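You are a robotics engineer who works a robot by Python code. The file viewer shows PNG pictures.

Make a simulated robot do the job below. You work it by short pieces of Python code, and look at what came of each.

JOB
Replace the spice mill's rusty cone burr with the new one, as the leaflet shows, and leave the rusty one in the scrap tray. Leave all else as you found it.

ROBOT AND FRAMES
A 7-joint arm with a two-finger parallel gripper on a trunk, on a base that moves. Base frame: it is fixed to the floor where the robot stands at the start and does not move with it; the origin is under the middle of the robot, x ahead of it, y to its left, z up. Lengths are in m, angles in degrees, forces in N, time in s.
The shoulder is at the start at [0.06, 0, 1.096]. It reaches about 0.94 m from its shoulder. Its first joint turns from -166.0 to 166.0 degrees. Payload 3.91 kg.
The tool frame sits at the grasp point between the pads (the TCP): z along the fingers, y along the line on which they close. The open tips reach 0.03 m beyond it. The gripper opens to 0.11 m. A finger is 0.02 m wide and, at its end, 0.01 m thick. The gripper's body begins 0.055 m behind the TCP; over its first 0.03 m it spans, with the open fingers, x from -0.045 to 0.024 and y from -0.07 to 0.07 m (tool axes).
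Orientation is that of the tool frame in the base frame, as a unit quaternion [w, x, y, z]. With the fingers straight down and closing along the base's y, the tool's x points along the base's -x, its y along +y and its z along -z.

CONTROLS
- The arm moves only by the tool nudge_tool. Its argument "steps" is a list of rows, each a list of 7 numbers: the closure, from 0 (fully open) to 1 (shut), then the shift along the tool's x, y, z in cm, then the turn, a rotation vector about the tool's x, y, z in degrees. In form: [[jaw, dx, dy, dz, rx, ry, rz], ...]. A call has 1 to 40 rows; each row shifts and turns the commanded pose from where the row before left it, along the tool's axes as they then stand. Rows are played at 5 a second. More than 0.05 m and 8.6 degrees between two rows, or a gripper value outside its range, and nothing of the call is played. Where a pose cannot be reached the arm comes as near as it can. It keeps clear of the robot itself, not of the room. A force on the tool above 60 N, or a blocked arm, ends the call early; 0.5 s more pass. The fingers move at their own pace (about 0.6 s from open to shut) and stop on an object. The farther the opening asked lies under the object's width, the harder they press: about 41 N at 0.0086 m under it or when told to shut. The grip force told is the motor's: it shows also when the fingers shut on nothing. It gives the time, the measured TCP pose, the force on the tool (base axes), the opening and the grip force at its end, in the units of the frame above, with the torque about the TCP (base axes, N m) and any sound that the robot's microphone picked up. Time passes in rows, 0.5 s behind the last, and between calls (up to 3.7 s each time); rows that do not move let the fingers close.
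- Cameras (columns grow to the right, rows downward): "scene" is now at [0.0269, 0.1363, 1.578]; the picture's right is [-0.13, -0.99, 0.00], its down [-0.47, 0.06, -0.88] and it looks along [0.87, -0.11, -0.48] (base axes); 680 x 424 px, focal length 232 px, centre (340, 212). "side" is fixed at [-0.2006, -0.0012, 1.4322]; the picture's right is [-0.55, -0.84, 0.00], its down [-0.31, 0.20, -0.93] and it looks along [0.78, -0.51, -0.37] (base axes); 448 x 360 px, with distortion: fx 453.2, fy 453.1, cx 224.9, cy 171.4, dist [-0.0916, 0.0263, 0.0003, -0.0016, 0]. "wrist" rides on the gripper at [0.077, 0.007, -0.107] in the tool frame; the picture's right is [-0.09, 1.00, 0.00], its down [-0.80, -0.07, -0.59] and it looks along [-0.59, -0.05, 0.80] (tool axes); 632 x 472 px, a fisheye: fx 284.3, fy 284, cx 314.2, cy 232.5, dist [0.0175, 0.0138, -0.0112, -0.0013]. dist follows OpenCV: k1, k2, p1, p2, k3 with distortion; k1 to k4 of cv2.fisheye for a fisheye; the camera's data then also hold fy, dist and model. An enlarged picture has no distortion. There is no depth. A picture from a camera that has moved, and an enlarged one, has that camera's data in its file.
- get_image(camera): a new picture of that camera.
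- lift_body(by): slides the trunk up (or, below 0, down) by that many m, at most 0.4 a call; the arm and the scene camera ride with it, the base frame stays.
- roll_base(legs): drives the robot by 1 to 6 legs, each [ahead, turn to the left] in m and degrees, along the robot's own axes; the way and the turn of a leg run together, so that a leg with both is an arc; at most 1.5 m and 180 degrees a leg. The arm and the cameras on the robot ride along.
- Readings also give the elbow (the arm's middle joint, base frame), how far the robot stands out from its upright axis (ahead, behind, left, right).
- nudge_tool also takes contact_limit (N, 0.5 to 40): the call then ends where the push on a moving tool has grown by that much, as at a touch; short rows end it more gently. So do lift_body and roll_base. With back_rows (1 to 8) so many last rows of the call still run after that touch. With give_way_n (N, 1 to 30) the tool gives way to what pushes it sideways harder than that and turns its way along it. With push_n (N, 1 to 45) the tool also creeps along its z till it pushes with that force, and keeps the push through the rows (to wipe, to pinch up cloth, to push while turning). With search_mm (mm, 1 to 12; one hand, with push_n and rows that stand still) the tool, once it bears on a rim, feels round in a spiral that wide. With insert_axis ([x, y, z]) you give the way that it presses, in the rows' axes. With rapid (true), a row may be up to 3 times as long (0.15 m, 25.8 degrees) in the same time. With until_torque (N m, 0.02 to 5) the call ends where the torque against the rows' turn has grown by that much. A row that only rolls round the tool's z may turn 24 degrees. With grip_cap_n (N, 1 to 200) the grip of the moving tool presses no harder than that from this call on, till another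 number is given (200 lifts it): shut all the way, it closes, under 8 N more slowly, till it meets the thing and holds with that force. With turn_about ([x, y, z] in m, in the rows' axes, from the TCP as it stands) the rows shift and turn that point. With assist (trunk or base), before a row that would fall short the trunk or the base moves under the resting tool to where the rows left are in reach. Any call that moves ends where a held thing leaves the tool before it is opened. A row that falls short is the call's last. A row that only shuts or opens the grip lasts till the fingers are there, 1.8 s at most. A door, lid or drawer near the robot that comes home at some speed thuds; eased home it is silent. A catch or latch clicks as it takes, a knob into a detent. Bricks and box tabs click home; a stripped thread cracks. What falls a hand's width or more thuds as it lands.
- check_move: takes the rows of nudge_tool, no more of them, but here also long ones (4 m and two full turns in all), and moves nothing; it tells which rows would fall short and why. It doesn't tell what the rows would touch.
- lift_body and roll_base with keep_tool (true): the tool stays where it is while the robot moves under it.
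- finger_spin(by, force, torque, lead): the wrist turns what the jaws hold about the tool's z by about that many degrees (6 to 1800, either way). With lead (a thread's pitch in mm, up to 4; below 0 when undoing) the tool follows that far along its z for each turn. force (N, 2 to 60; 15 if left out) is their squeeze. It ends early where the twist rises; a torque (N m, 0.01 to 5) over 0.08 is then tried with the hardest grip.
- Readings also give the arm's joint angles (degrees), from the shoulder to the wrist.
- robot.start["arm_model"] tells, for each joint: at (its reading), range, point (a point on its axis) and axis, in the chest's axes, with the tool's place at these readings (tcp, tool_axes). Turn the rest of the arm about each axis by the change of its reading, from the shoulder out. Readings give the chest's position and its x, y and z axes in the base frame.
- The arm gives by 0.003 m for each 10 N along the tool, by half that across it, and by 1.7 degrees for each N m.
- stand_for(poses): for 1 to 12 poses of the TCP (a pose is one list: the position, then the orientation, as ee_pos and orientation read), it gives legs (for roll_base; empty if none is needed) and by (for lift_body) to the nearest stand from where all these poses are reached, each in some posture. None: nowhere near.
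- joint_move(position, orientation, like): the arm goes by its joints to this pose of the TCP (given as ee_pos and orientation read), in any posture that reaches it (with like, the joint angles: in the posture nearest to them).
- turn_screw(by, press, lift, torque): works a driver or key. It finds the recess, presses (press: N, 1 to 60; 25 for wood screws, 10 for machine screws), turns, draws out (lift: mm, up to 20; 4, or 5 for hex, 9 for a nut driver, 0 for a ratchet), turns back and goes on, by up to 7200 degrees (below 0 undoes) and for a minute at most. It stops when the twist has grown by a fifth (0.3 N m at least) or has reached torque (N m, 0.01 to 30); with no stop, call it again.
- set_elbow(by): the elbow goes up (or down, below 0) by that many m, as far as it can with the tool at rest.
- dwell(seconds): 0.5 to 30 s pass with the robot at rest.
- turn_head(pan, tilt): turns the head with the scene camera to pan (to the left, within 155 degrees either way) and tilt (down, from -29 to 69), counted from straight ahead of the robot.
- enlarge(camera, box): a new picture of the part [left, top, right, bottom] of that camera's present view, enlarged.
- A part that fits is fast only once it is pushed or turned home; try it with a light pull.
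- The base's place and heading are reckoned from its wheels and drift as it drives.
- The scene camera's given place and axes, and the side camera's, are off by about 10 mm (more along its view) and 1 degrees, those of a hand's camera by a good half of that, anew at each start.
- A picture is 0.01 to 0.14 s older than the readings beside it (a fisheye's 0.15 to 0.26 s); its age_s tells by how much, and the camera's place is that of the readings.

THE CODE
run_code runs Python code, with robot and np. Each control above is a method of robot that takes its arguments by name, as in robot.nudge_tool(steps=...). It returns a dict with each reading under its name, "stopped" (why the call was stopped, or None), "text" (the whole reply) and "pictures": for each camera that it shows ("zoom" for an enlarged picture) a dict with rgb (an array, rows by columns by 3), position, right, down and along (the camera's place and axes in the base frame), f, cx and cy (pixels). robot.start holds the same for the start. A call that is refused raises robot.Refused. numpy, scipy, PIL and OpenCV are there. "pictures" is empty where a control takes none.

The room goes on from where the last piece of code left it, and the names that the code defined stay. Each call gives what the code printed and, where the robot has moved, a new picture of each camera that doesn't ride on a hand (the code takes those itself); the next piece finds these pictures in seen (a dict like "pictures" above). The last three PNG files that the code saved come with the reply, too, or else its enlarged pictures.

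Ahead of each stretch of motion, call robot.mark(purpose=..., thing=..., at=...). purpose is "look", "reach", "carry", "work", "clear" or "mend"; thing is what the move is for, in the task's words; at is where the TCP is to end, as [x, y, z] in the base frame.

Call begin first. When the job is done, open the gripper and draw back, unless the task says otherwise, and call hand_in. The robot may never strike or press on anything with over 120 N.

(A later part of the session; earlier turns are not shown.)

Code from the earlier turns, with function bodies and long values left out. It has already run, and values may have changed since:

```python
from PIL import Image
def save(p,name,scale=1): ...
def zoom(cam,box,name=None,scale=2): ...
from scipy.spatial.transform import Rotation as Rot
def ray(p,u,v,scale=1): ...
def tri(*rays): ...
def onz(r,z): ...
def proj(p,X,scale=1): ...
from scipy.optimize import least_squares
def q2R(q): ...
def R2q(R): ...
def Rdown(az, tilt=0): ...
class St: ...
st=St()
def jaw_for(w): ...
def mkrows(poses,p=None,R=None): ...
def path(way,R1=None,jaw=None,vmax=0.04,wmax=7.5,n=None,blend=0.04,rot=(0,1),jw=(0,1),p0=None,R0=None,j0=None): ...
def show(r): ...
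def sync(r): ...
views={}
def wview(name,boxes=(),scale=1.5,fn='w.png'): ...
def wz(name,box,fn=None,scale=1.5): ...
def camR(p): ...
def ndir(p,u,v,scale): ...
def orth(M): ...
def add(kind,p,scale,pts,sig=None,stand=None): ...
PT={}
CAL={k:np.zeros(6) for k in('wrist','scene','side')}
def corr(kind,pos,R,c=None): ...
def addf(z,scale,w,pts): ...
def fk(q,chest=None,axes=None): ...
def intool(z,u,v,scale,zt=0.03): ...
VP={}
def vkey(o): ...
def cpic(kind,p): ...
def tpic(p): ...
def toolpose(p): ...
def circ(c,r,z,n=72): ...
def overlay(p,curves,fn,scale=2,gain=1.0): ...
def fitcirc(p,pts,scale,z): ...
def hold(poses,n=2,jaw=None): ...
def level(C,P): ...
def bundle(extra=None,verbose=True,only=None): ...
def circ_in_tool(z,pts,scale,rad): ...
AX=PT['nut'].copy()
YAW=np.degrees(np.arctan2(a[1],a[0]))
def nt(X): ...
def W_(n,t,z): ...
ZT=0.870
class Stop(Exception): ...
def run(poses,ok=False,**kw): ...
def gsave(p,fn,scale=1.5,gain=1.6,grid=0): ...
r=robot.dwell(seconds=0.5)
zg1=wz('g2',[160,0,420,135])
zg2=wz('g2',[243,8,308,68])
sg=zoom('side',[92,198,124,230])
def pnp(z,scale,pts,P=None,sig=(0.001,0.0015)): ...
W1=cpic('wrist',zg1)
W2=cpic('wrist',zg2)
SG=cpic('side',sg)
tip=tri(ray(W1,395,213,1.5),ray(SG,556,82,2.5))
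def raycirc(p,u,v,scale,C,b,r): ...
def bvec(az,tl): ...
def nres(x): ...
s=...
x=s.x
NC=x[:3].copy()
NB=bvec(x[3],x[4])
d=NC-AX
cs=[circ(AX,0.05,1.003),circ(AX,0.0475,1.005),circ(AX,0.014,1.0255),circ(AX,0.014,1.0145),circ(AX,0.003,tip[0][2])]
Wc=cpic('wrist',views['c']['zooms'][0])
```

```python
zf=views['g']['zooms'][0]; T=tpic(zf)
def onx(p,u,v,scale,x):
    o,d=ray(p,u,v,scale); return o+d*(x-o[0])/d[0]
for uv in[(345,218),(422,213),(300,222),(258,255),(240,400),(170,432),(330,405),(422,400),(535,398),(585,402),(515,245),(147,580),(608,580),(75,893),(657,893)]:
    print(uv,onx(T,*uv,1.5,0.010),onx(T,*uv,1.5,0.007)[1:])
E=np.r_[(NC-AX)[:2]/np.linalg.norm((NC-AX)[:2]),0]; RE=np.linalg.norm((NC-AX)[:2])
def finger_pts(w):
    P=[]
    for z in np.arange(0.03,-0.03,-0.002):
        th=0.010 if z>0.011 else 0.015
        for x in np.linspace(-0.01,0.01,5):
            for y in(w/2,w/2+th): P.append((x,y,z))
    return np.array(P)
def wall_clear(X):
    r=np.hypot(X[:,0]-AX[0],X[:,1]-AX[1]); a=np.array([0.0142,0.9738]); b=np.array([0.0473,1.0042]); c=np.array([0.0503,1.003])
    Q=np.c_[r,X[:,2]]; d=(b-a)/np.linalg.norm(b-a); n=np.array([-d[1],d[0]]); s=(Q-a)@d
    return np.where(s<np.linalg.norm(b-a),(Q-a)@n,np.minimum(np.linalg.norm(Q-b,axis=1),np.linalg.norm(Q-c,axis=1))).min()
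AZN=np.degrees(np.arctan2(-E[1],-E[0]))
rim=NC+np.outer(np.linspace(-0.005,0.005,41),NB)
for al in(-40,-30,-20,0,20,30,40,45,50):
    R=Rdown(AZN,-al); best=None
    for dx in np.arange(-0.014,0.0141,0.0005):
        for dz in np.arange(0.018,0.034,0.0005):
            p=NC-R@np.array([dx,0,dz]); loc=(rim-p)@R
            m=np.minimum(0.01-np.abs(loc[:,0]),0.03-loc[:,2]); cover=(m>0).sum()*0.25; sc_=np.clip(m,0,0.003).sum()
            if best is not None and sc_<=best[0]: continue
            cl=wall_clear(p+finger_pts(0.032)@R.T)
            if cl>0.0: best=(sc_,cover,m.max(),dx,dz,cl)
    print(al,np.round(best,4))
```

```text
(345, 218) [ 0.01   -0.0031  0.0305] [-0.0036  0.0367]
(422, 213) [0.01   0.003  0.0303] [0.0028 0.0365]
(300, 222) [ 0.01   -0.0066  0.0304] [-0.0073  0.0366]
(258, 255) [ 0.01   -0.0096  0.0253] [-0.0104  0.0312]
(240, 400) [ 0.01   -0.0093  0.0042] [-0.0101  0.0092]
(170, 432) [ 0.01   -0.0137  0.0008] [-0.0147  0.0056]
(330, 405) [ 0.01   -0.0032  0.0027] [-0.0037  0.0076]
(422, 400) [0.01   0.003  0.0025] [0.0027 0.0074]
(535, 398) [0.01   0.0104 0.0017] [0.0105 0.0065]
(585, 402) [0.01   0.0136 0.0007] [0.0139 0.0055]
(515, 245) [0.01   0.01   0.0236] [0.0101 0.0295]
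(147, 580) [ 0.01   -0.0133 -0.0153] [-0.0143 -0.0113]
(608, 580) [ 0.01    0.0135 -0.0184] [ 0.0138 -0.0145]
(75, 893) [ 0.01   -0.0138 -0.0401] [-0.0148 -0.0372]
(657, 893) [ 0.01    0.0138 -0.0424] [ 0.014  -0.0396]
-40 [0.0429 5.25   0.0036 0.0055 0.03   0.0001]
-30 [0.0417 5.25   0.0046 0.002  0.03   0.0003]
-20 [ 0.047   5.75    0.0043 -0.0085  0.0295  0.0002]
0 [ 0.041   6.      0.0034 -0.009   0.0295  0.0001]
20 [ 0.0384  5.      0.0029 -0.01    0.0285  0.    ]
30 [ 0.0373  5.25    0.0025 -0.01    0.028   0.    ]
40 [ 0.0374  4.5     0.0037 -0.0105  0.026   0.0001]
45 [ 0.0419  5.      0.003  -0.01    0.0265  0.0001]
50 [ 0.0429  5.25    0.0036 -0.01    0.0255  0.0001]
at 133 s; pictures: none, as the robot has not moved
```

```python
RG=Rdown(AZN,-48); GP=NC-RG@np.array([-0.0100,0,0.0258])
for w in(0.030,0.036,0.040): print(w,wall_clear(GP+finger_pts(w)@RG.T))
ps=hold(path([GP+[0,0,0.018]+E*0.001],RG,jaw_for(0.038),jw=(0,0.3),vmax=0.03),2)
print(GP,len(ps),robot.check_move(steps=mkrows(ps))['text'])
robot.mark(purpose='mend',thing='brass nut (fallen into the hopper)',at=list(GP))
r=run(ps)
wview('h',fn='w.png')
zh=wz('h',[190,70,430,300]); gsave(zh,'a.png')
sh=zoom('side',[75,175,145,240]); gsave(sh,'c.png',2.5,1.6)
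```

```text
0.03 0.000624879206274601
0.036 -0.0010473822656909743
0.04 -0.0021931773485753606
[ 0.5889 -0.2235  1.0175] 12 every row is in reach
t 135.8 stopped None pos [0.5887, -0.2228, 1.0363] az -57.49 z [ 0.4008 -0.626  -0.669 ] F [-0.2, 1.0, 0.0] M [-0.03, -0.01, -0.01] w 0.0382 gf 0.0 
  q [5.8, 27.0, -7.5, 113.7, -85.8, 29.1, -58.8] elbow [0.265, -0.0244, 1.4156] chest [-0.0001, -0.0008, 1.0968]
at 136 s; pictures: scene, side, w.png, a.png, c.png
```

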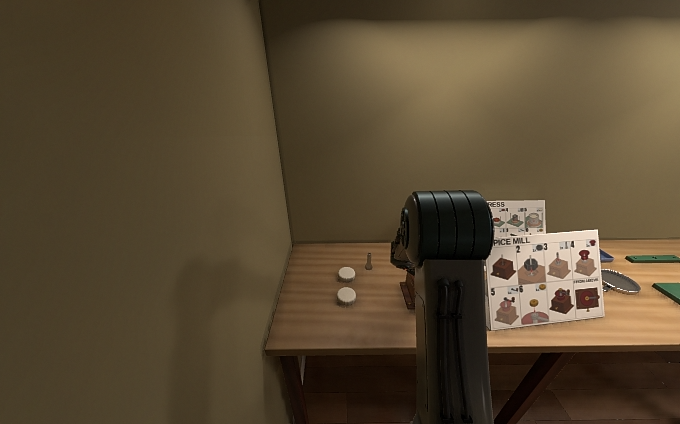

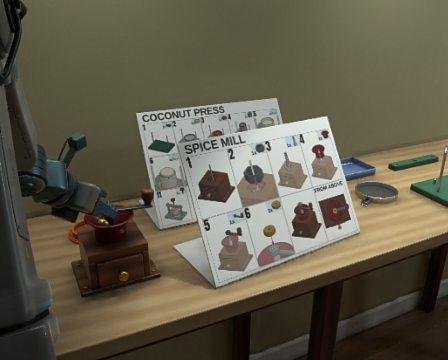

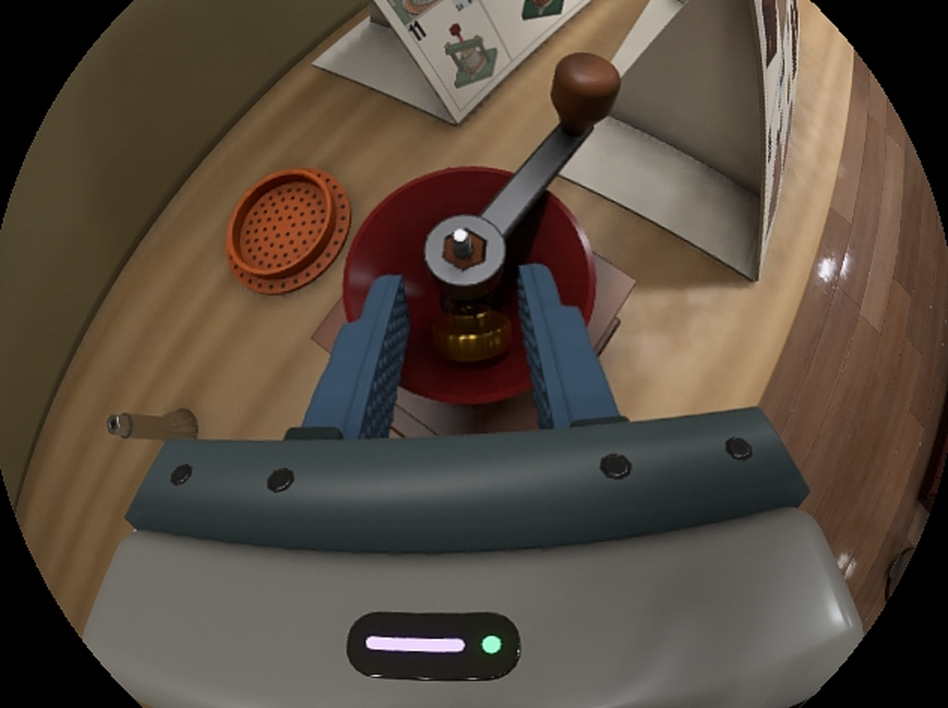

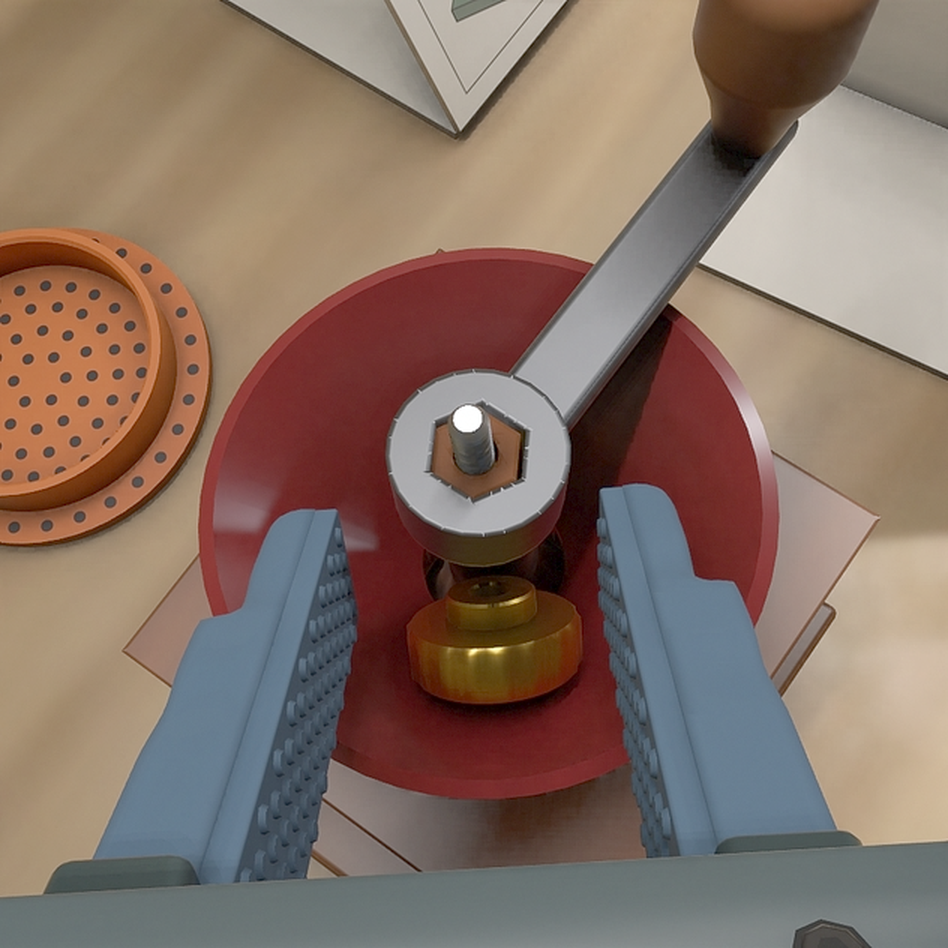

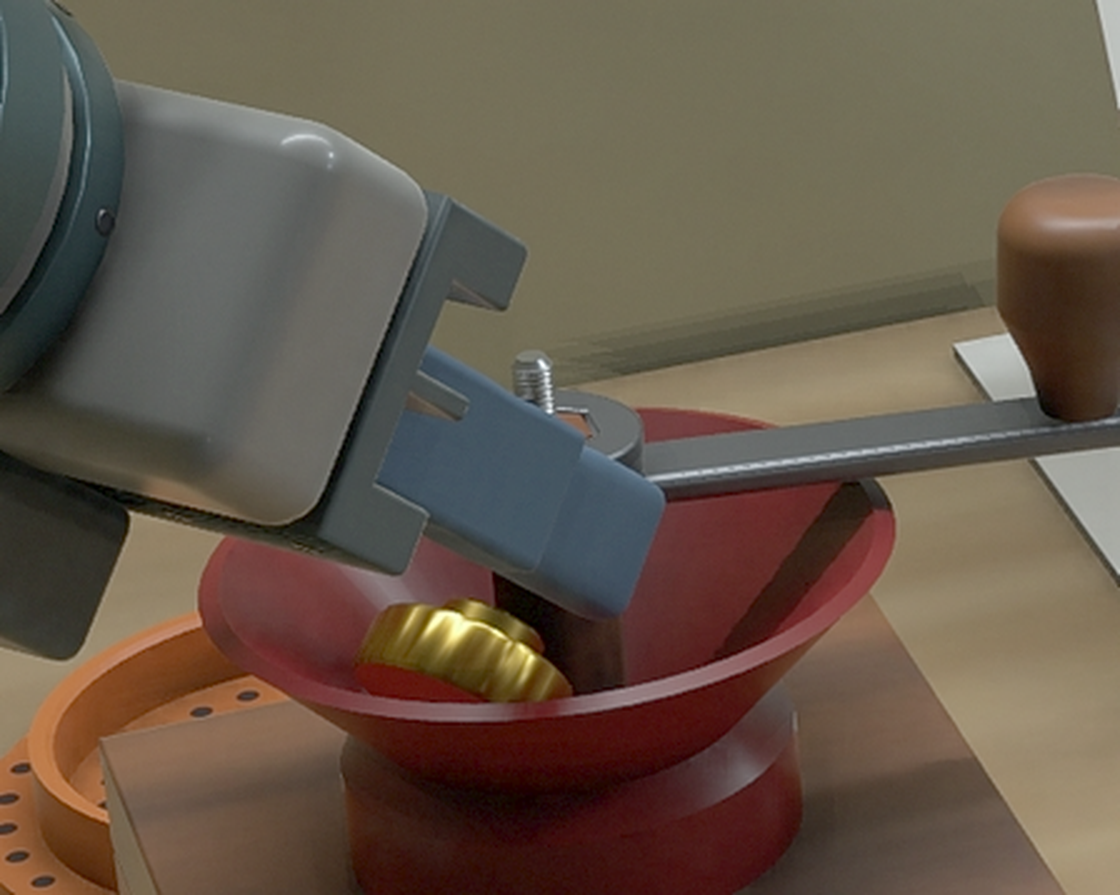

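```python
PT['tip']=np.array([AX[0]+0.0002,AX[1]-0.0002,1.0364])
pnp(zh,1.5,dict(BLtop=(122,651),FRtop=(880,517),tip=(467,418)))
tp,tR=toolpose(zh); print(tp,st.p,tR.T@(NC-tp),np.degrees(Rot.from_matrix(RG.T@tR).as_rotvec()))
def circ3(C,b,r,n=72):
    e1=np.cross(b,[0.3,0.5,0.1]); e1/=np.linalg.norm(e1); e2=np.cross(b,e1); a=np.linspace(0,2*np.pi,n+1); return C+r*(np.outer(np.cos(a),e1)+np.outer(np.sin(a),e2))
zh2=wz('h',[265,150,375,260])
fing=lambda tp,tR,w:[[tp+tR@np.array(v) for v in [(0.01,s*w,0),(0.01,s*w,0.03),(-0.01,s*w,0.03),(-0.01,s*w,0)]] for s in (1,-1)]
overlay(cpic('wrist',zh2),[circ3(NC+NB*0.005,NB,0.0146),circ3(NC-NB*0.005,NB,0.0148),circ3(NC+NB*0.01,NB,0.0074),circ(AX,0.0142,0.9738)]+fing(tp,tR,0.0202),'a.png',1.5,1.8)
overlay(cpic('side',sh),[circ3(NC+NB*0.005,NB,0.0146),circ3(NC-NB*0.005,NB,0.0148)]+fing(tp,tR,0.029),'b.png',2.5,1.8)
```

```text
pnp [ 0.13 -0.15  2.03] [0.   0.04 0.03] res [1.  0.6 0.4]
[ 0.5895 -0.2219  1.0347] [ 0.5883 -0.2226  1.0355] [-0.0222  0.0015  0.038 ] [0.154  0.1787 0.0103]
at 136 s; pictures: a.png, b.png
```

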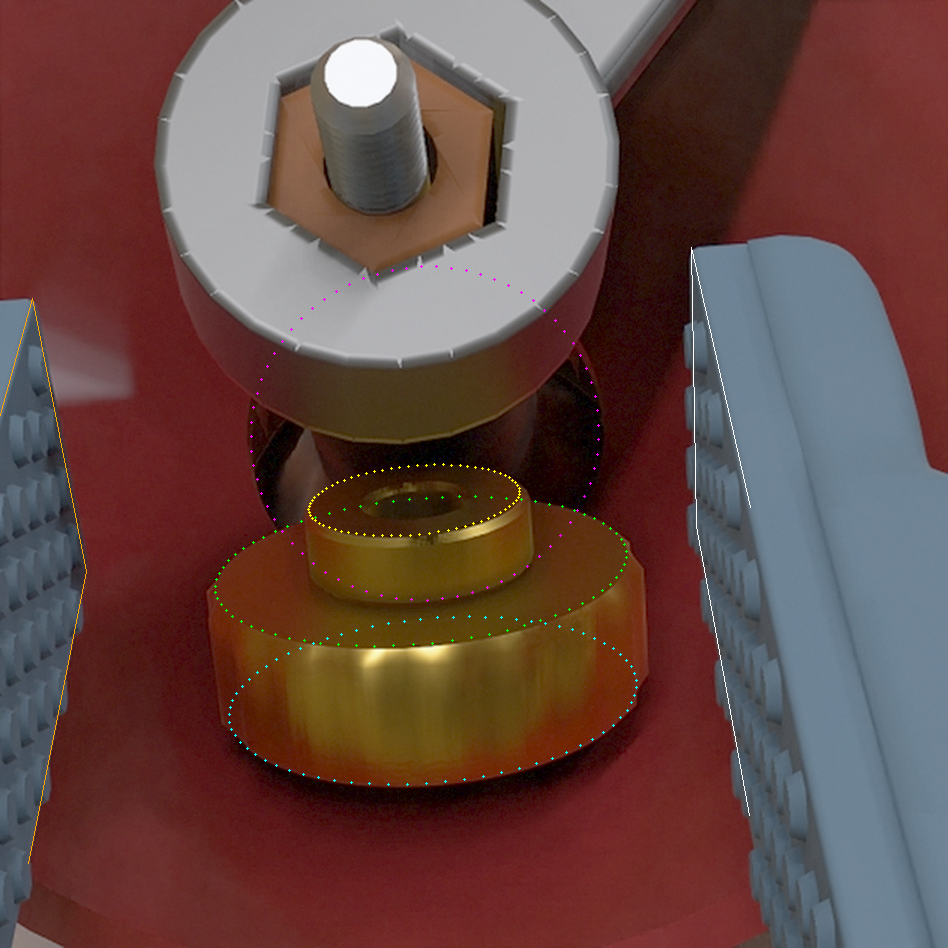

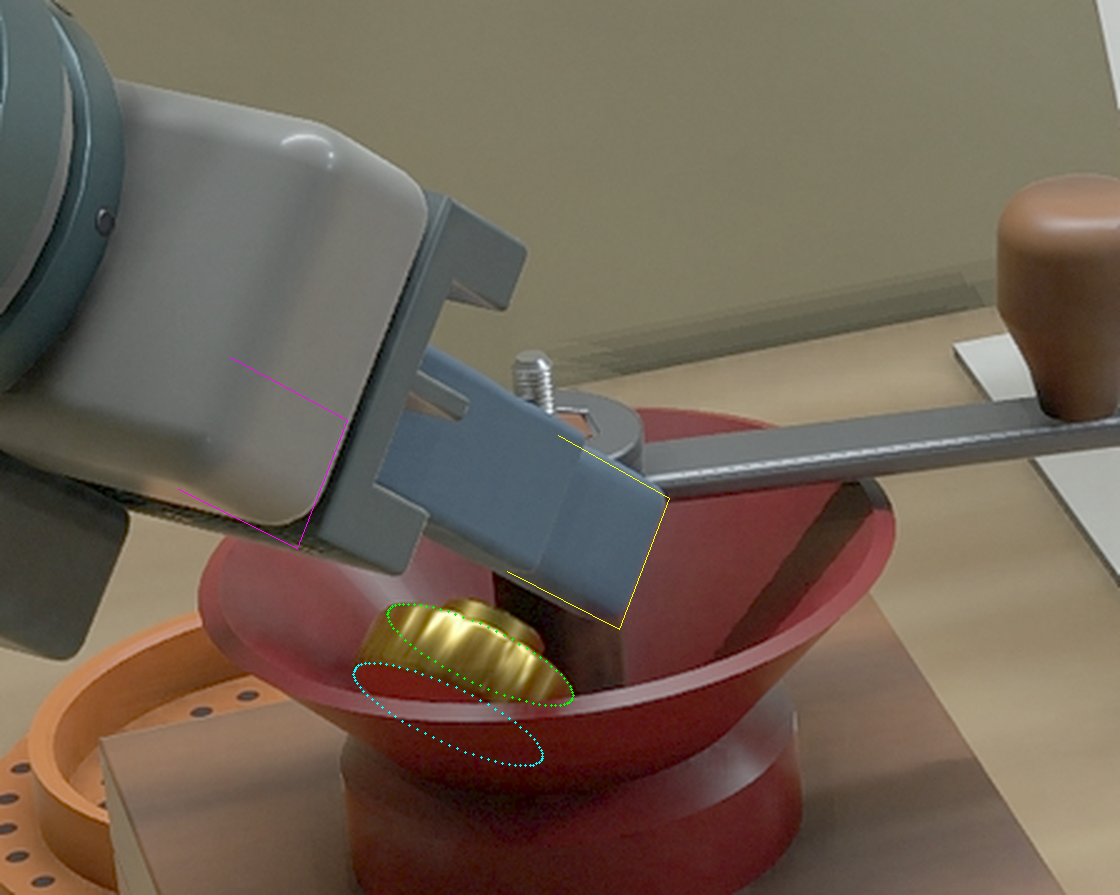

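```python
g=st.p+st.R@np.array([-0.0122,0.0019,0.0124])
mid=st.p+st.R@np.array([-0.003,0.0019,0.003])
r=run(path([mid,g+[0,0,0.0008]],jaw=jaw_for(0.0345),jw=(0,0.1),n=5,blend=0.002),contact_limit=3,ok=True)
if not r['stopped']:
    r=run(hold([(g,st.R,1.0)],4),grip_cap_n=20)
wview('i',fn=None); zi=wz('i',[255,150,385,280]); gsave(zi,'a.png',1.5,1.8)
si=zoom('side',[85,190,135,235]); gsave(si,'c.png',2.5,1.6)
```

```text
["joints allow a turn about the tool's z of: [220.0, -110.0]", "stopped in row 5: the force on the tool changed by as much as was asked; the commanded pose now lies on the row's line, as far along as the tool got"]
t 137.6 stopped stopped in row 5: the force on the tool changed by as much as was asked; the commanded pose now lies on the row's line, as far along as the tool got pos [0.5877, -0.2239, 1.02] az -57.42 z [ 0.4042 -0.6267 -0.6663] F [-0.1, 0.4, 0.1] M [-0.03, 0.04, 0.03] w 0.0351 gf 0.0 
  q [5.5, 28.6, -8.2, 114.5, -89.8, 28.5, -54.1] elbow [0.2709, -0.0267, 1.4123] chest [-0.0001, -0.0007, 1.0967]
at 138 s; pictures: scene, side, a.png, c.png
```

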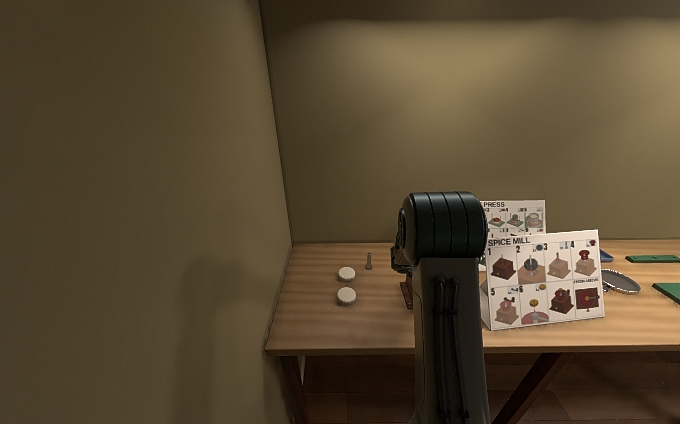

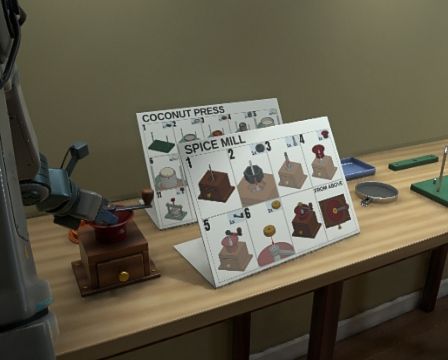

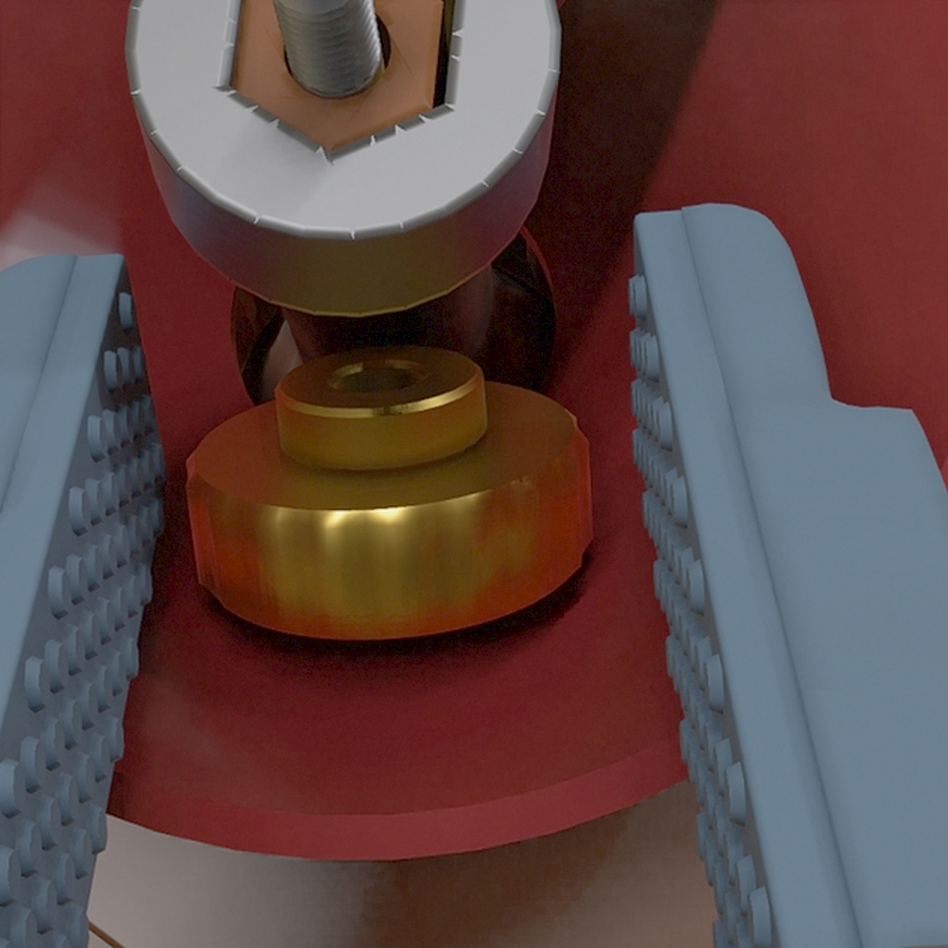

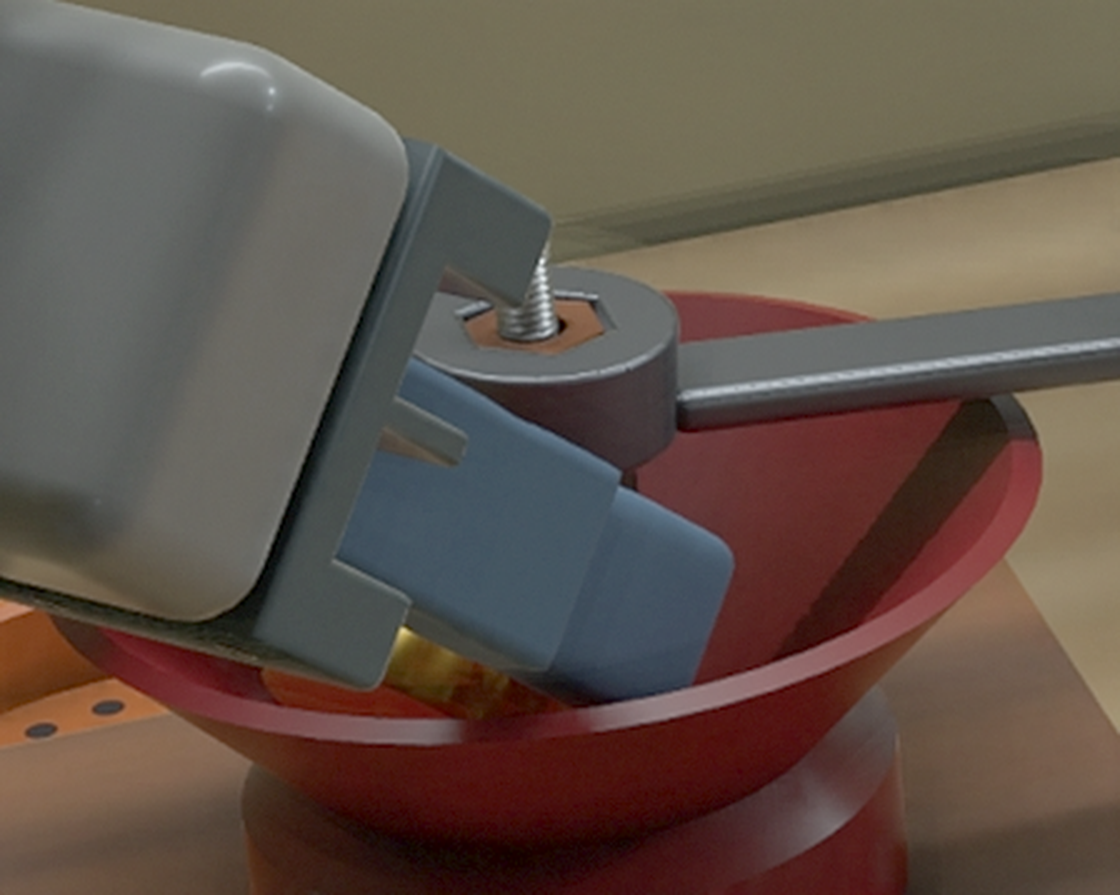

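```python
def nut_in_tool(z,scale,boss,up,low,b0,C0,freeb=True):
    T=tpic(z)
    def res(x):
        C=x[:3]; b=b0+np.cross(b0,np.r_[x[3:6]]); b/=np.linalg.norm(b); o=[]
        for u,v in boss: o.append(raycirc(T,u,v,scale,C+b*0.010,b,0.0074))
        for u,v in up: o.append(raycirc(T,u,v,scale,C+b*0.005,b,0.01457))
        for u,v in low: o.append(raycirc(T,u,v,scale,C-b*0.005,b,0.0149))
        return np.r_[np.array(o)*1e4,x[3:6]/(0.1 if freeb else 0.003)]
    s=least_squares(res,np.r_[C0,0.001,0.001,0.001],x_scale=[.001]*3+[.02]*3,diff_step=1e-3); x=s.x; b=b0+np.cross(b0,x[3:6]); b/=np.linalg.norm(b)
    print('nut in tool',x[:3],b,np.round(s.fun[:-3]/10,2)); return x[:3],b
c_,b_=nut_in_tool(zi,1.5,[(279,385),(380,407),(483,372),(380,346)],[(191,465),(260,503),(360,511),(470,497),(578,432),(520,388),(230,418)],[(380,639),(250,622),(520,608)],RG.T@NB,np.array([-0.01,0.001,0.026]))
print(g,st.p, RG.T@NB)
```

```text
nut in tool [-0.0105 -0.0009  0.0262] [0.9771 0.0106 0.2127] [-0.17 -0.04 -0.39 -0.01 -0.26 -0.09 -0.11 -0.13 -0.09  0.03  0.06  0.15
  0.15  0.35]
[ 0.5873 -0.2245  1.0181] [ 0.5877 -0.2239  1.02  ] [ 0.9771 -0.0046  0.2128]
at 138 s; pictures: none, as the robot has not moved
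```

```python
g=st.p+st.R@np.array([-0.0007,-0.0009,0.0005])
r=run(hold([(st.p,st.R,1.0),(g,st.R,1.0)],4),grip_cap_n=20)
if 0.026<r['gripper_width']<0.033:
    up=E*np.cos(np.radians(56))+np.array([0,0,np.sin(np.radians(56))])
    r=run(hold(path([st.p+up*0.05],vmax=0.015),1))
wview('j',fn=None); zi=wz('j',[255,150,385,280]); gsave(zi,'a.png',1.5,1.8)
```

```text
t 139.2 stopped None pos [0.5881, -0.2234, 1.0199] az -57.62 z [ 0.3992 -0.6299 -0.6662] F [-0.2, -1.2, 0.6] M [-0.08, 0.03, -0.07] w 0.0294 gf 19.3 
  q [5.3, 28.7, -8.1, 114.3, -89.4, 29.0, -54.1] elbow [0.2745, -0.0255, 1.4137] chest [-0.0001, -0.0009, 1.0968]
t 140.8 stopped None pos [0.5737, -0.1993, 1.0603] az -57.62 z [ 0.3992 -0.6299 -0.6662] F [0.2, 0.2, -0.8] M [0.01, -0.03, -0.01] w 0.0294 gf 19.5 
  q [4.1, 22.1, -6.2, 116.4, -81.1, 32.0, -62.5] elbow [0.2357, -0.0155, 1.4327] chest [-0.0001, -0.0007, 1.0968]
at 141 s; pictures: scene, side, a.png
```

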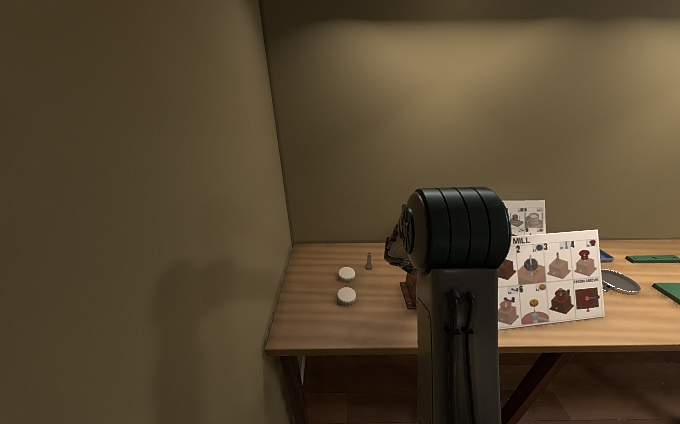

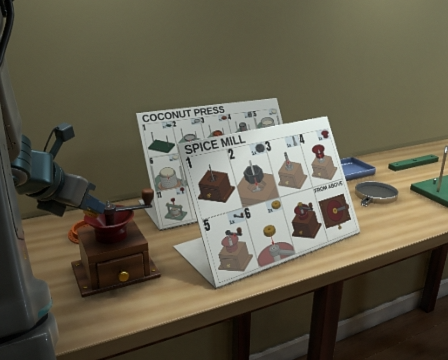

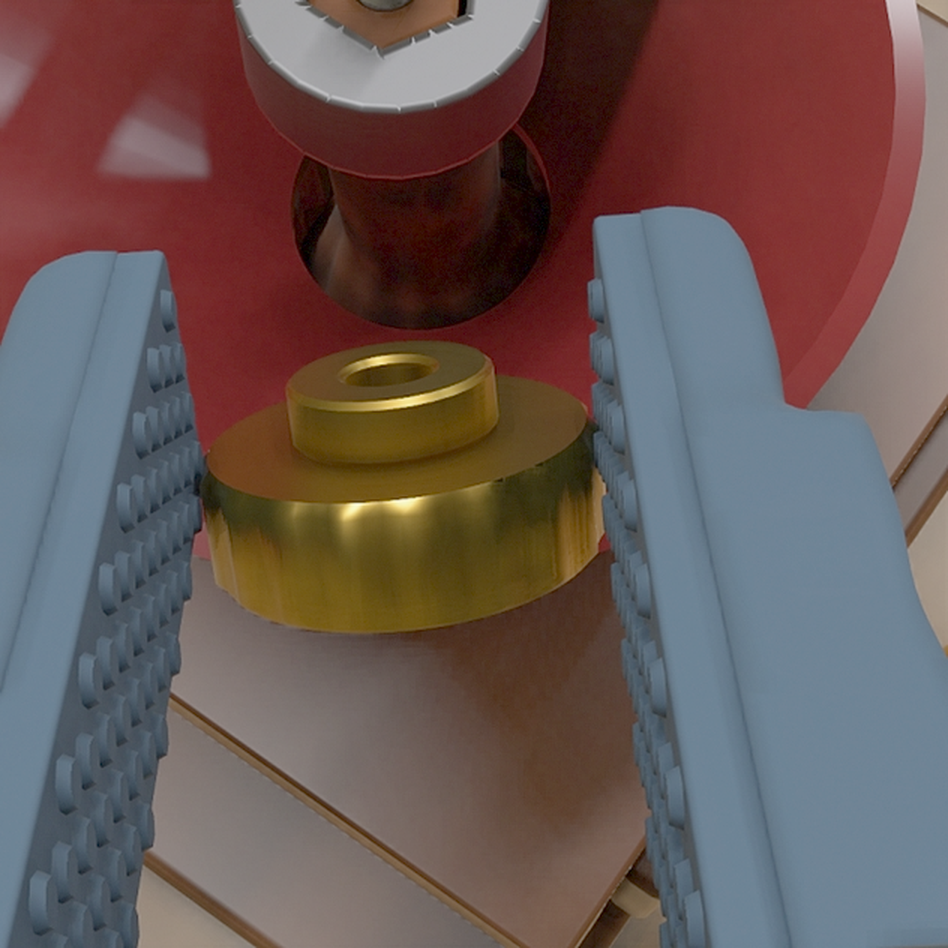

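```python
c_,b_=nut_in_tool(zi,1.5,[(290,390),(390,402),(492,366),(390,341)],[(205,460),(280,495),(370,501),(480,484),(587,418),(530,380),(250,413)],[(380,633),(260,617),(540,596)],RG.T@NB,np.array([-0.01,0.001,0.026]))
def boxpts(x0,x1,y0,y1,z0,z1,n=4): return np.array([(x,y,z) for x in np.linspace(x0,x1,n) for y in np.linspace(y0,y1,n+2) for z in np.linspace(z0,z1,n)])
HAND=np.r_[boxpts(-0.026,0.026,-0.07,0.07,-0.13,-0.055),boxpts(-0.047,-0.02,-0.025,0.025,-0.11,-0.055,3),boxpts(0.05,0.105,-0.02,0.035,-0.145,-0.09,3),boxpts(-0.045,0.045,-0.045,0.045,-0.25,-0.13)]
OBST={'mill':('box',(-0.06,0.06,-0.06,0.06,0,0.9575)),'millbase':('box',(-0.06,0.06,-0.082,0.082,0,0.882)),'dknob':('box',(-0.095,-0.06,-0.01,0.01,0,0.92)),'hopper':('cyl',(0,0,0.0505,1.004)),'spindle':('cyl',(0,0,0.015,1.04)),'knob':('cyl',(0,-0.083,0.014,1.055)),
 'leaf':('box',(-0.11,0.07,-0.595,-0.148,0,1.137)),'coco':('box',(0.15,0.34,-0.57,-0.14,0,1.14)),'w1':('cyl',(0.105,0.298,0.04,0.897)),'w2':('cyl',(-0.011,0.301,0.04,0.897)),'new':('cyl',(0.158,0.196,0.017,0.949)),'table':('box',(-0.204,0.345,-1.5,0.56,0,0.870)),'wall':('box',(0.345,1,-2,1,0,3))}
def clearance(poses,skip=(),extra=None):
    out={}
    c,s=np.cos(np.radians(YAW)),np.sin(np.radians(YAW))
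    for i,(p,R,j) in enumerate(poses):
        Pn=HAND if extra is None else extra
        X=p+Pn@R.T; d=X[:,:2]-AX[:2]; Q=np.c_[c*d[:,0]+s*d[:,1],-s*d[:,0]+c*d[:,1],X[:,2]]
        for n,(k,a) in OBST.items():
            if n in skip: continue
            if k=='box': dd=np.linalg.norm(np.maximum(0,np.maximum(np.array(a[0::2])-Q,Q-np.array(a[1::2]))),axis=1).min()
            else: dd=np.hypot(np.maximum(0,np.hypot(Q[:,0]-a[0],Q[:,1]-a[1])-a[2]),np.maximum(0,Q[:,2]-a[3])).min()
            if n not in out or dd<out[n][0]: out[n]=(round(float(dd),3),i)
    return {n:v for n,v in out.items() if v[0]<0.05}
RP=Rdown(AZN,28); bw=RP@b_; depth=0.015*np.hypot(*bw[:2])+0.005*abs(bw[2]); print('boss dir',bw,'depth',depth)
NP=W_(-0.128,0.24,ZT+depth); PP=NP-RP@c_
ps=path([np.r_[PP[:2],1.03],PP+[0,0,0.008]],RP,blend=0.08,rot=(0.05,0.9),vmax=0.03)
print(PP,len(ps),clearance(ps),robot.check_move(steps=mkrows(ps))['text'])
```

```text
nut in tool [-0.0106  0.      0.027 ] [ 0.9741 -0.0167  0.2254] [-0.38 -0.2  -0.44 -0.09 -0.1   0.19 -0.    0.04 -0.   -0.06  0.01  0.01
  0.04  0.23]
boss dir [ 0.419  -0.6274 -0.6564] depth 0.014598513126921127
[ 0.5184 -0.0178  0.9034] 15 {'mill': (0.027, 14), 'hopper': (0.035, 12)} every row is in reach
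at 141 s; pictures: scene, side
```

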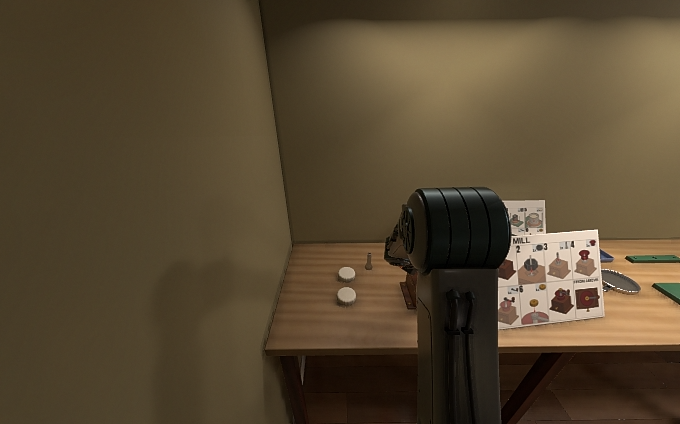

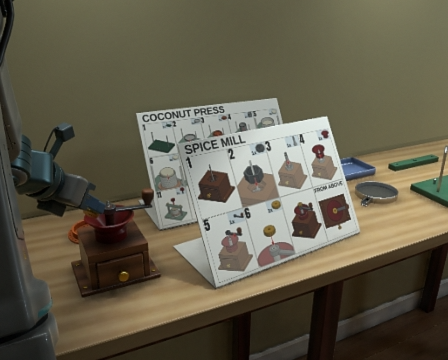

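```python
robot.mark(purpose='mend',thing='brass nut (set on the bench, boss down)',at=list(PP))
r=run(ps)
r=run([(st.p+[0,0,-0.002*(i+1)],st.R,1.0) for i in range(6)],contact_limit=2,ok=True)
wview('k',fn=None); zi=wz('k',[255,150,385,280]); gsave(zi,'a.png',1.5,1.8)
```

```text
t 144.3 stopped None pos [0.518, -0.0168, 0.9122] az -57.90 z [-0.2546  0.3977 -0.8815] F [0.3, -0.3, -1.2] M [0.03, -0.05, -0.01] w 0.0294 gf 19.4 
  q [31.1, 45.4, 27.4, 101.7, 2.2, 55.3, -131.6] elbow [0.3224, -0.1385, 1.3396] chest [-0.0, -0.0008, 1.0968]
["joints allow a turn about the tool's z of: [350.0, -90.0]", "stopped in row 6: the force on the tool changed by as much as was asked; the commanded pose now lies on the row's line, as far along as the tool got"]
t 146.0 stopped stopped in row 6: the force on the tool changed by as much as was asked; the commanded pose now lies on the row's line, as far along as the tool got pos [0.5206, -0.0176, 0.9031] az -57.81 z [-0.256   0.396  -0.8818] F [0.8, -0.8, 0.3] M [-0.02, -0.02, -0.01] w 0.0294 gf 19.1 
  q [30.9, 46.5, 27.2, 101.6, 1.9, 54.4, -131.7] elbow [0.325, -0.1392, 1.3344] chest [-0.0, -0.0008, 1.0967]
at 146 s; pictures: scene, side, a.png
```

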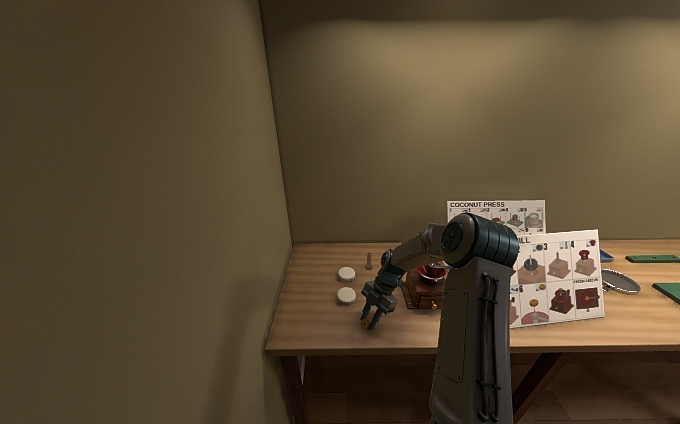

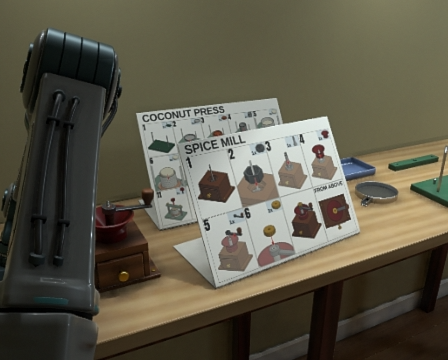

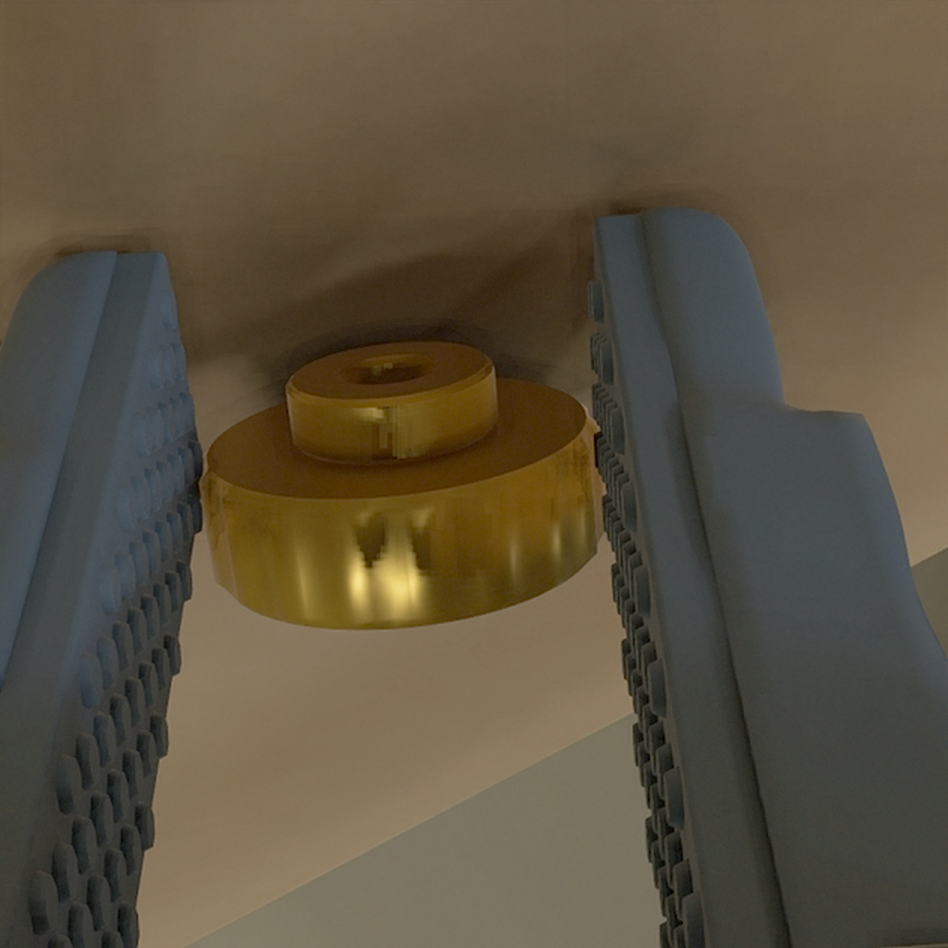

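```python
robot.mark(purpose='clear',thing='brass nut',at=list(st.p))
r=run(hold([(st.p,st.R,jaw_for(0.044))],4))
wview('l',fn=None); zi=wz('l',[240,120,400,280]); gsave(zi,'a.png',1.5,1.8)
sc=zoom('scene',[345,305,395,340],'c.png',1.5)
```

```text
t 147.4 stopped None pos [0.5185, -0.0166, 0.9034] az -57.81 z [-0.256   0.396  -0.8818] F [-0.1, 0.5, -0.8] M [-0.03, 0.03, 0.01] w 0.0442 gf 0.0 
  q [30.8, 46.5, 27.2, 101.6, 1.9, 54.4, -131.6] elbow [0.327, -0.1368, 1.3362] chest [-0.0, -0.0008, 1.0968]
at 147 s; pictures: scene, side, a.png, c.png
```

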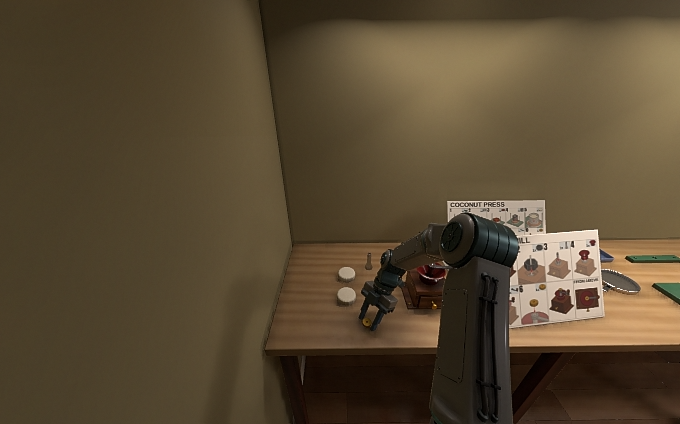

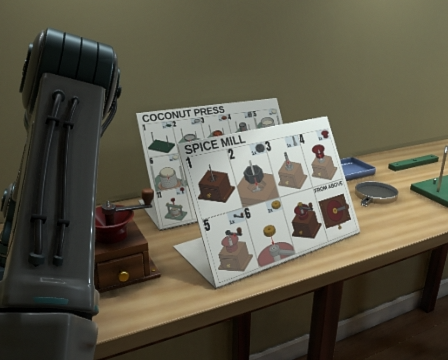

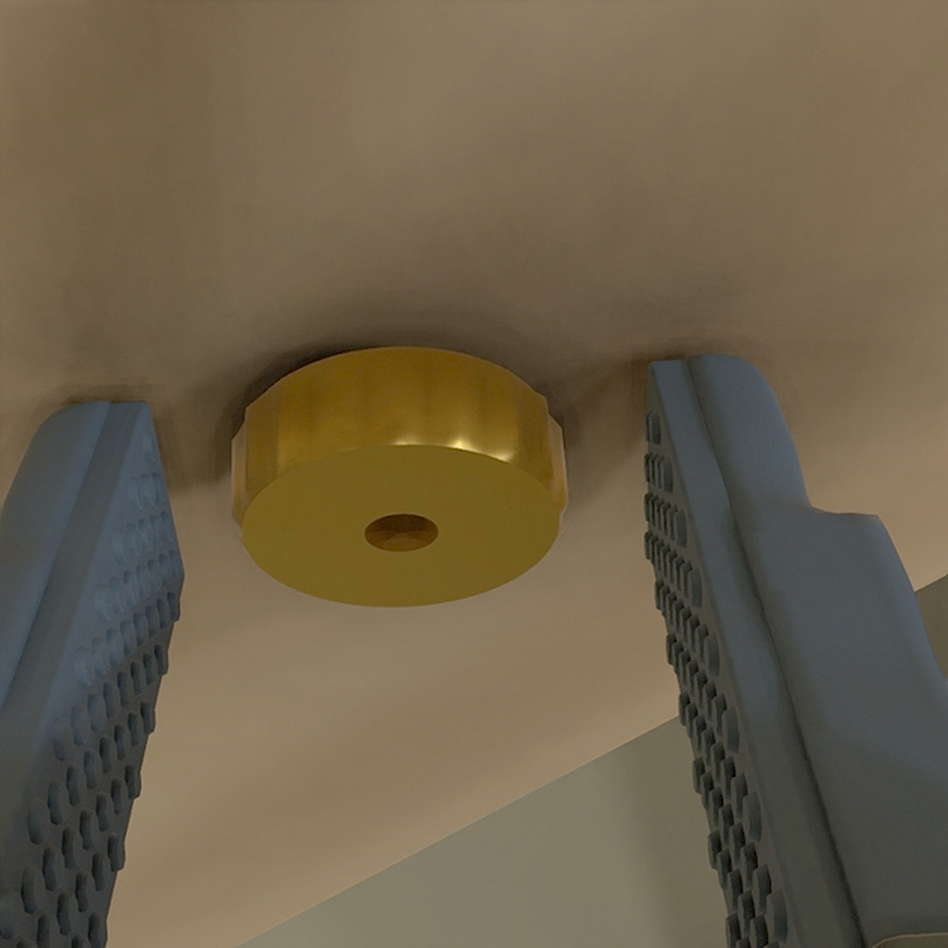

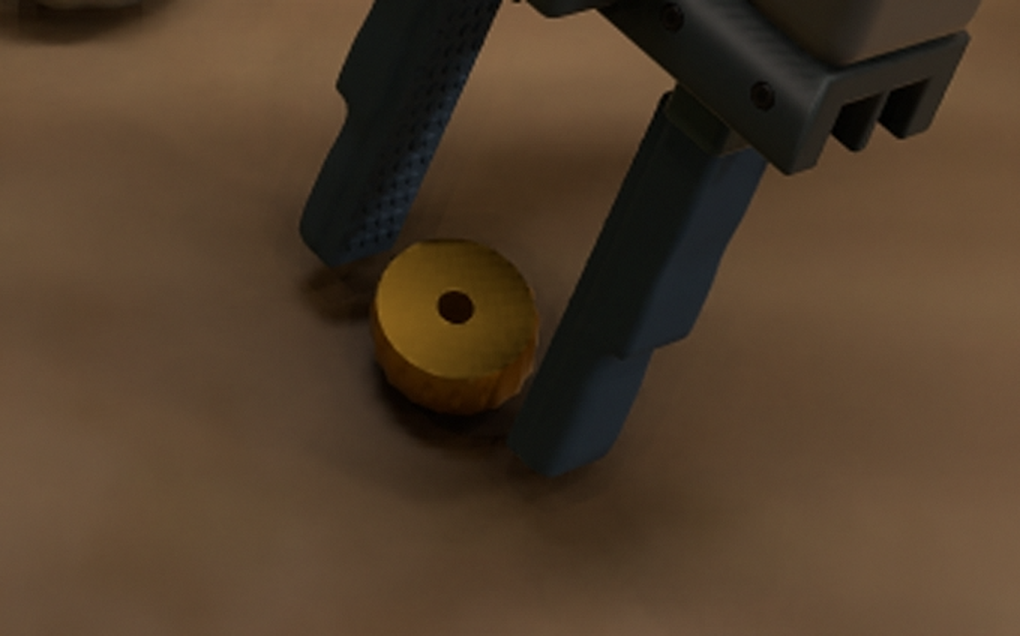

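```python
c,rr,e=fitcirc(cpic('wrist',zi),[(242,535),(400,444),(561,520),(400,606)],1.5,ZT+0.015); NUTB=np.r_[c,ZT+0.015]; print('nut on bench',NUTB,nt(NUTB),rr,e)
Wh=cpic('wrist',zh)
def direc(p,a,b,scale,z):
    d=onz(ray(p,*b,scale),z)-onz(ray(p,*a,scale),z); return np.degrees(np.arctan2(d[1],d[0]))
print('crank dir now',direc(Wh,(511,372),(712,121),1.5,1.021),direc(Wh,(568,428),(797,132),1.5,1.019))
Wb=cpic('wrist',views['c']['zooms'][1]); print('crank dir at start',direc(Wb,(378,525),(421,850),1.5,1.02),direc(Wb,(514,505),(539,850),1.5,1.02),'mill',YAW-90)
Wh2=cpic('wrist',zh2)
HUB=fitcirc(Wh2,[(155,160),(618,150),(400,366),(240,312),(560,290)],1.5,1.024); print(HUB)
hx=np.array([onz(ray(Wh2,u,v,1.5),1.0243) for u,v in[(283,95),(268,203),(374,268),(482,222),(492,112),(405,52)]]); cc=hx.mean(0); print('rusty hex',cc,np.linalg.norm(hx-cc,axis=1),np.degrees(np.arctan2(hx[:,1]-cc[1],hx[:,0]-cc[0]))%60)
hx=np.array([onz(ray(Wh2,u,v,1.5),1.0246) for u,v in[(274,80),(258,204),(373,281),(502,228),(512,102),(400,32)]]); cc=hx.mean(0); print('crank hex',cc,np.linalg.norm(hx-cc,axis=1),np.degrees(np.arctan2(hx[:,1]-cc[1],hx[:,0]-cc[0]))%60)
Wn=cpic('wrist',views['a']['zooms'][1]); hx=np.array([onz(ray(Wn,u,v,1.5),PT['newtop'][2]) for u,v in[(478,575),(474,606),(503,609),(539,578),(543,547),(511,546)]]); cc=hx.mean(0); print('new hex',cc,np.linalg.norm(hx-cc,axis=1),np.degrees(np.arctan2(hx[:,1]-cc[1],hx[:,0]-cc[0]))%60)
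```

```text
nut on bench [ 0.5137 -0.0064  0.885 ] [-0.1201  0.2337  0.885 ] 0.014489765380967832 5.486316129625808e-05
crank dir now -97.94774214416996 -97.60990960511353
crank dir at start -96.43310448971208 -96.66516516794331 mill -96.39659886886584
(array([ 0.6073, -0.2538]), np.float64(0.014090790044480644), np.float64(0.0002836535465612026))
rusty hex [ 0.6069 -0.2528  1.0243] [0.0075 0.0075 0.0071 0.0073 0.0071 0.007 ] [54.3796 50.3362 54.5602 53.4008 52.3916 48.7069]
crank hex [ 0.6068 -0.253   1.0246] [0.0085 0.0083 0.0082 0.0085 0.0083 0.008 ] [53.0972 50.5607 53.7647 53.759  51.6287 53.2809]
new hex [ 0.786  -0.0749  0.9486] [0.0073 0.0073 0.0074 0.0074 0.0074 0.0072] [21.5848 21.2262 20.8471 23.565  21.3652 23.4332]
at 147 s; pictures: none, as the robot has not moved
```

```python
RCK=Rdown(-97.5); CMD=np.array([0.0004,-0.0012,0.0])
pre=np.array([0.607,-0.2533,1.068])+CMD
ps=hold(path([st.p+[0.012,-0.015,0.10],W_(-0.03,0.06,1.11),pre+[0,0,0.025],pre],RCK,jaw_for(0.042),blend=0.06,rot=(0.1,0.85)),1)
print(len(ps),clearance(ps),clearance(ps,extra=boxpts(-0.01,0.01,-0.035,0.035,0,0.03)),robot.check_move(steps=mkrows(ps))['text'])
robot.mark(purpose='reach',thing='crank',at=[0.607,-0.2533,1.044])
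r=run(ps)
wview('m',fn=None); zm=wz('m',[200,20,430,250]); gsave(zm,'a.png',1.5,1.5)
```

```text
14 {'mill': (0.026, 0), 'hopper': (0.03, 1), 'leaf': (0.045, 12)} {'hopper': (0.034, 12), 'spindle': (0.0, 12), 'table': (0.008, 0)} every row is in reach
t 150.4 stopped None pos [0.6057, -0.2555, 1.0701] az -97.54 z [ 0.0002  0.0028 -1.    ] F [-0.1, 0.4, -0.2] M [0.01, -0.01, 0.0] w 0.0426 gf 0.1 
  q [32.2, 38.7, 11.7, 73.8, -7.5, 68.4, -102.8] elbow [0.2897, -0.1374, 1.3682] chest [-0.0001, -0.0008, 1.0968]
at 150 s; pictures: scene, side, a.png
```

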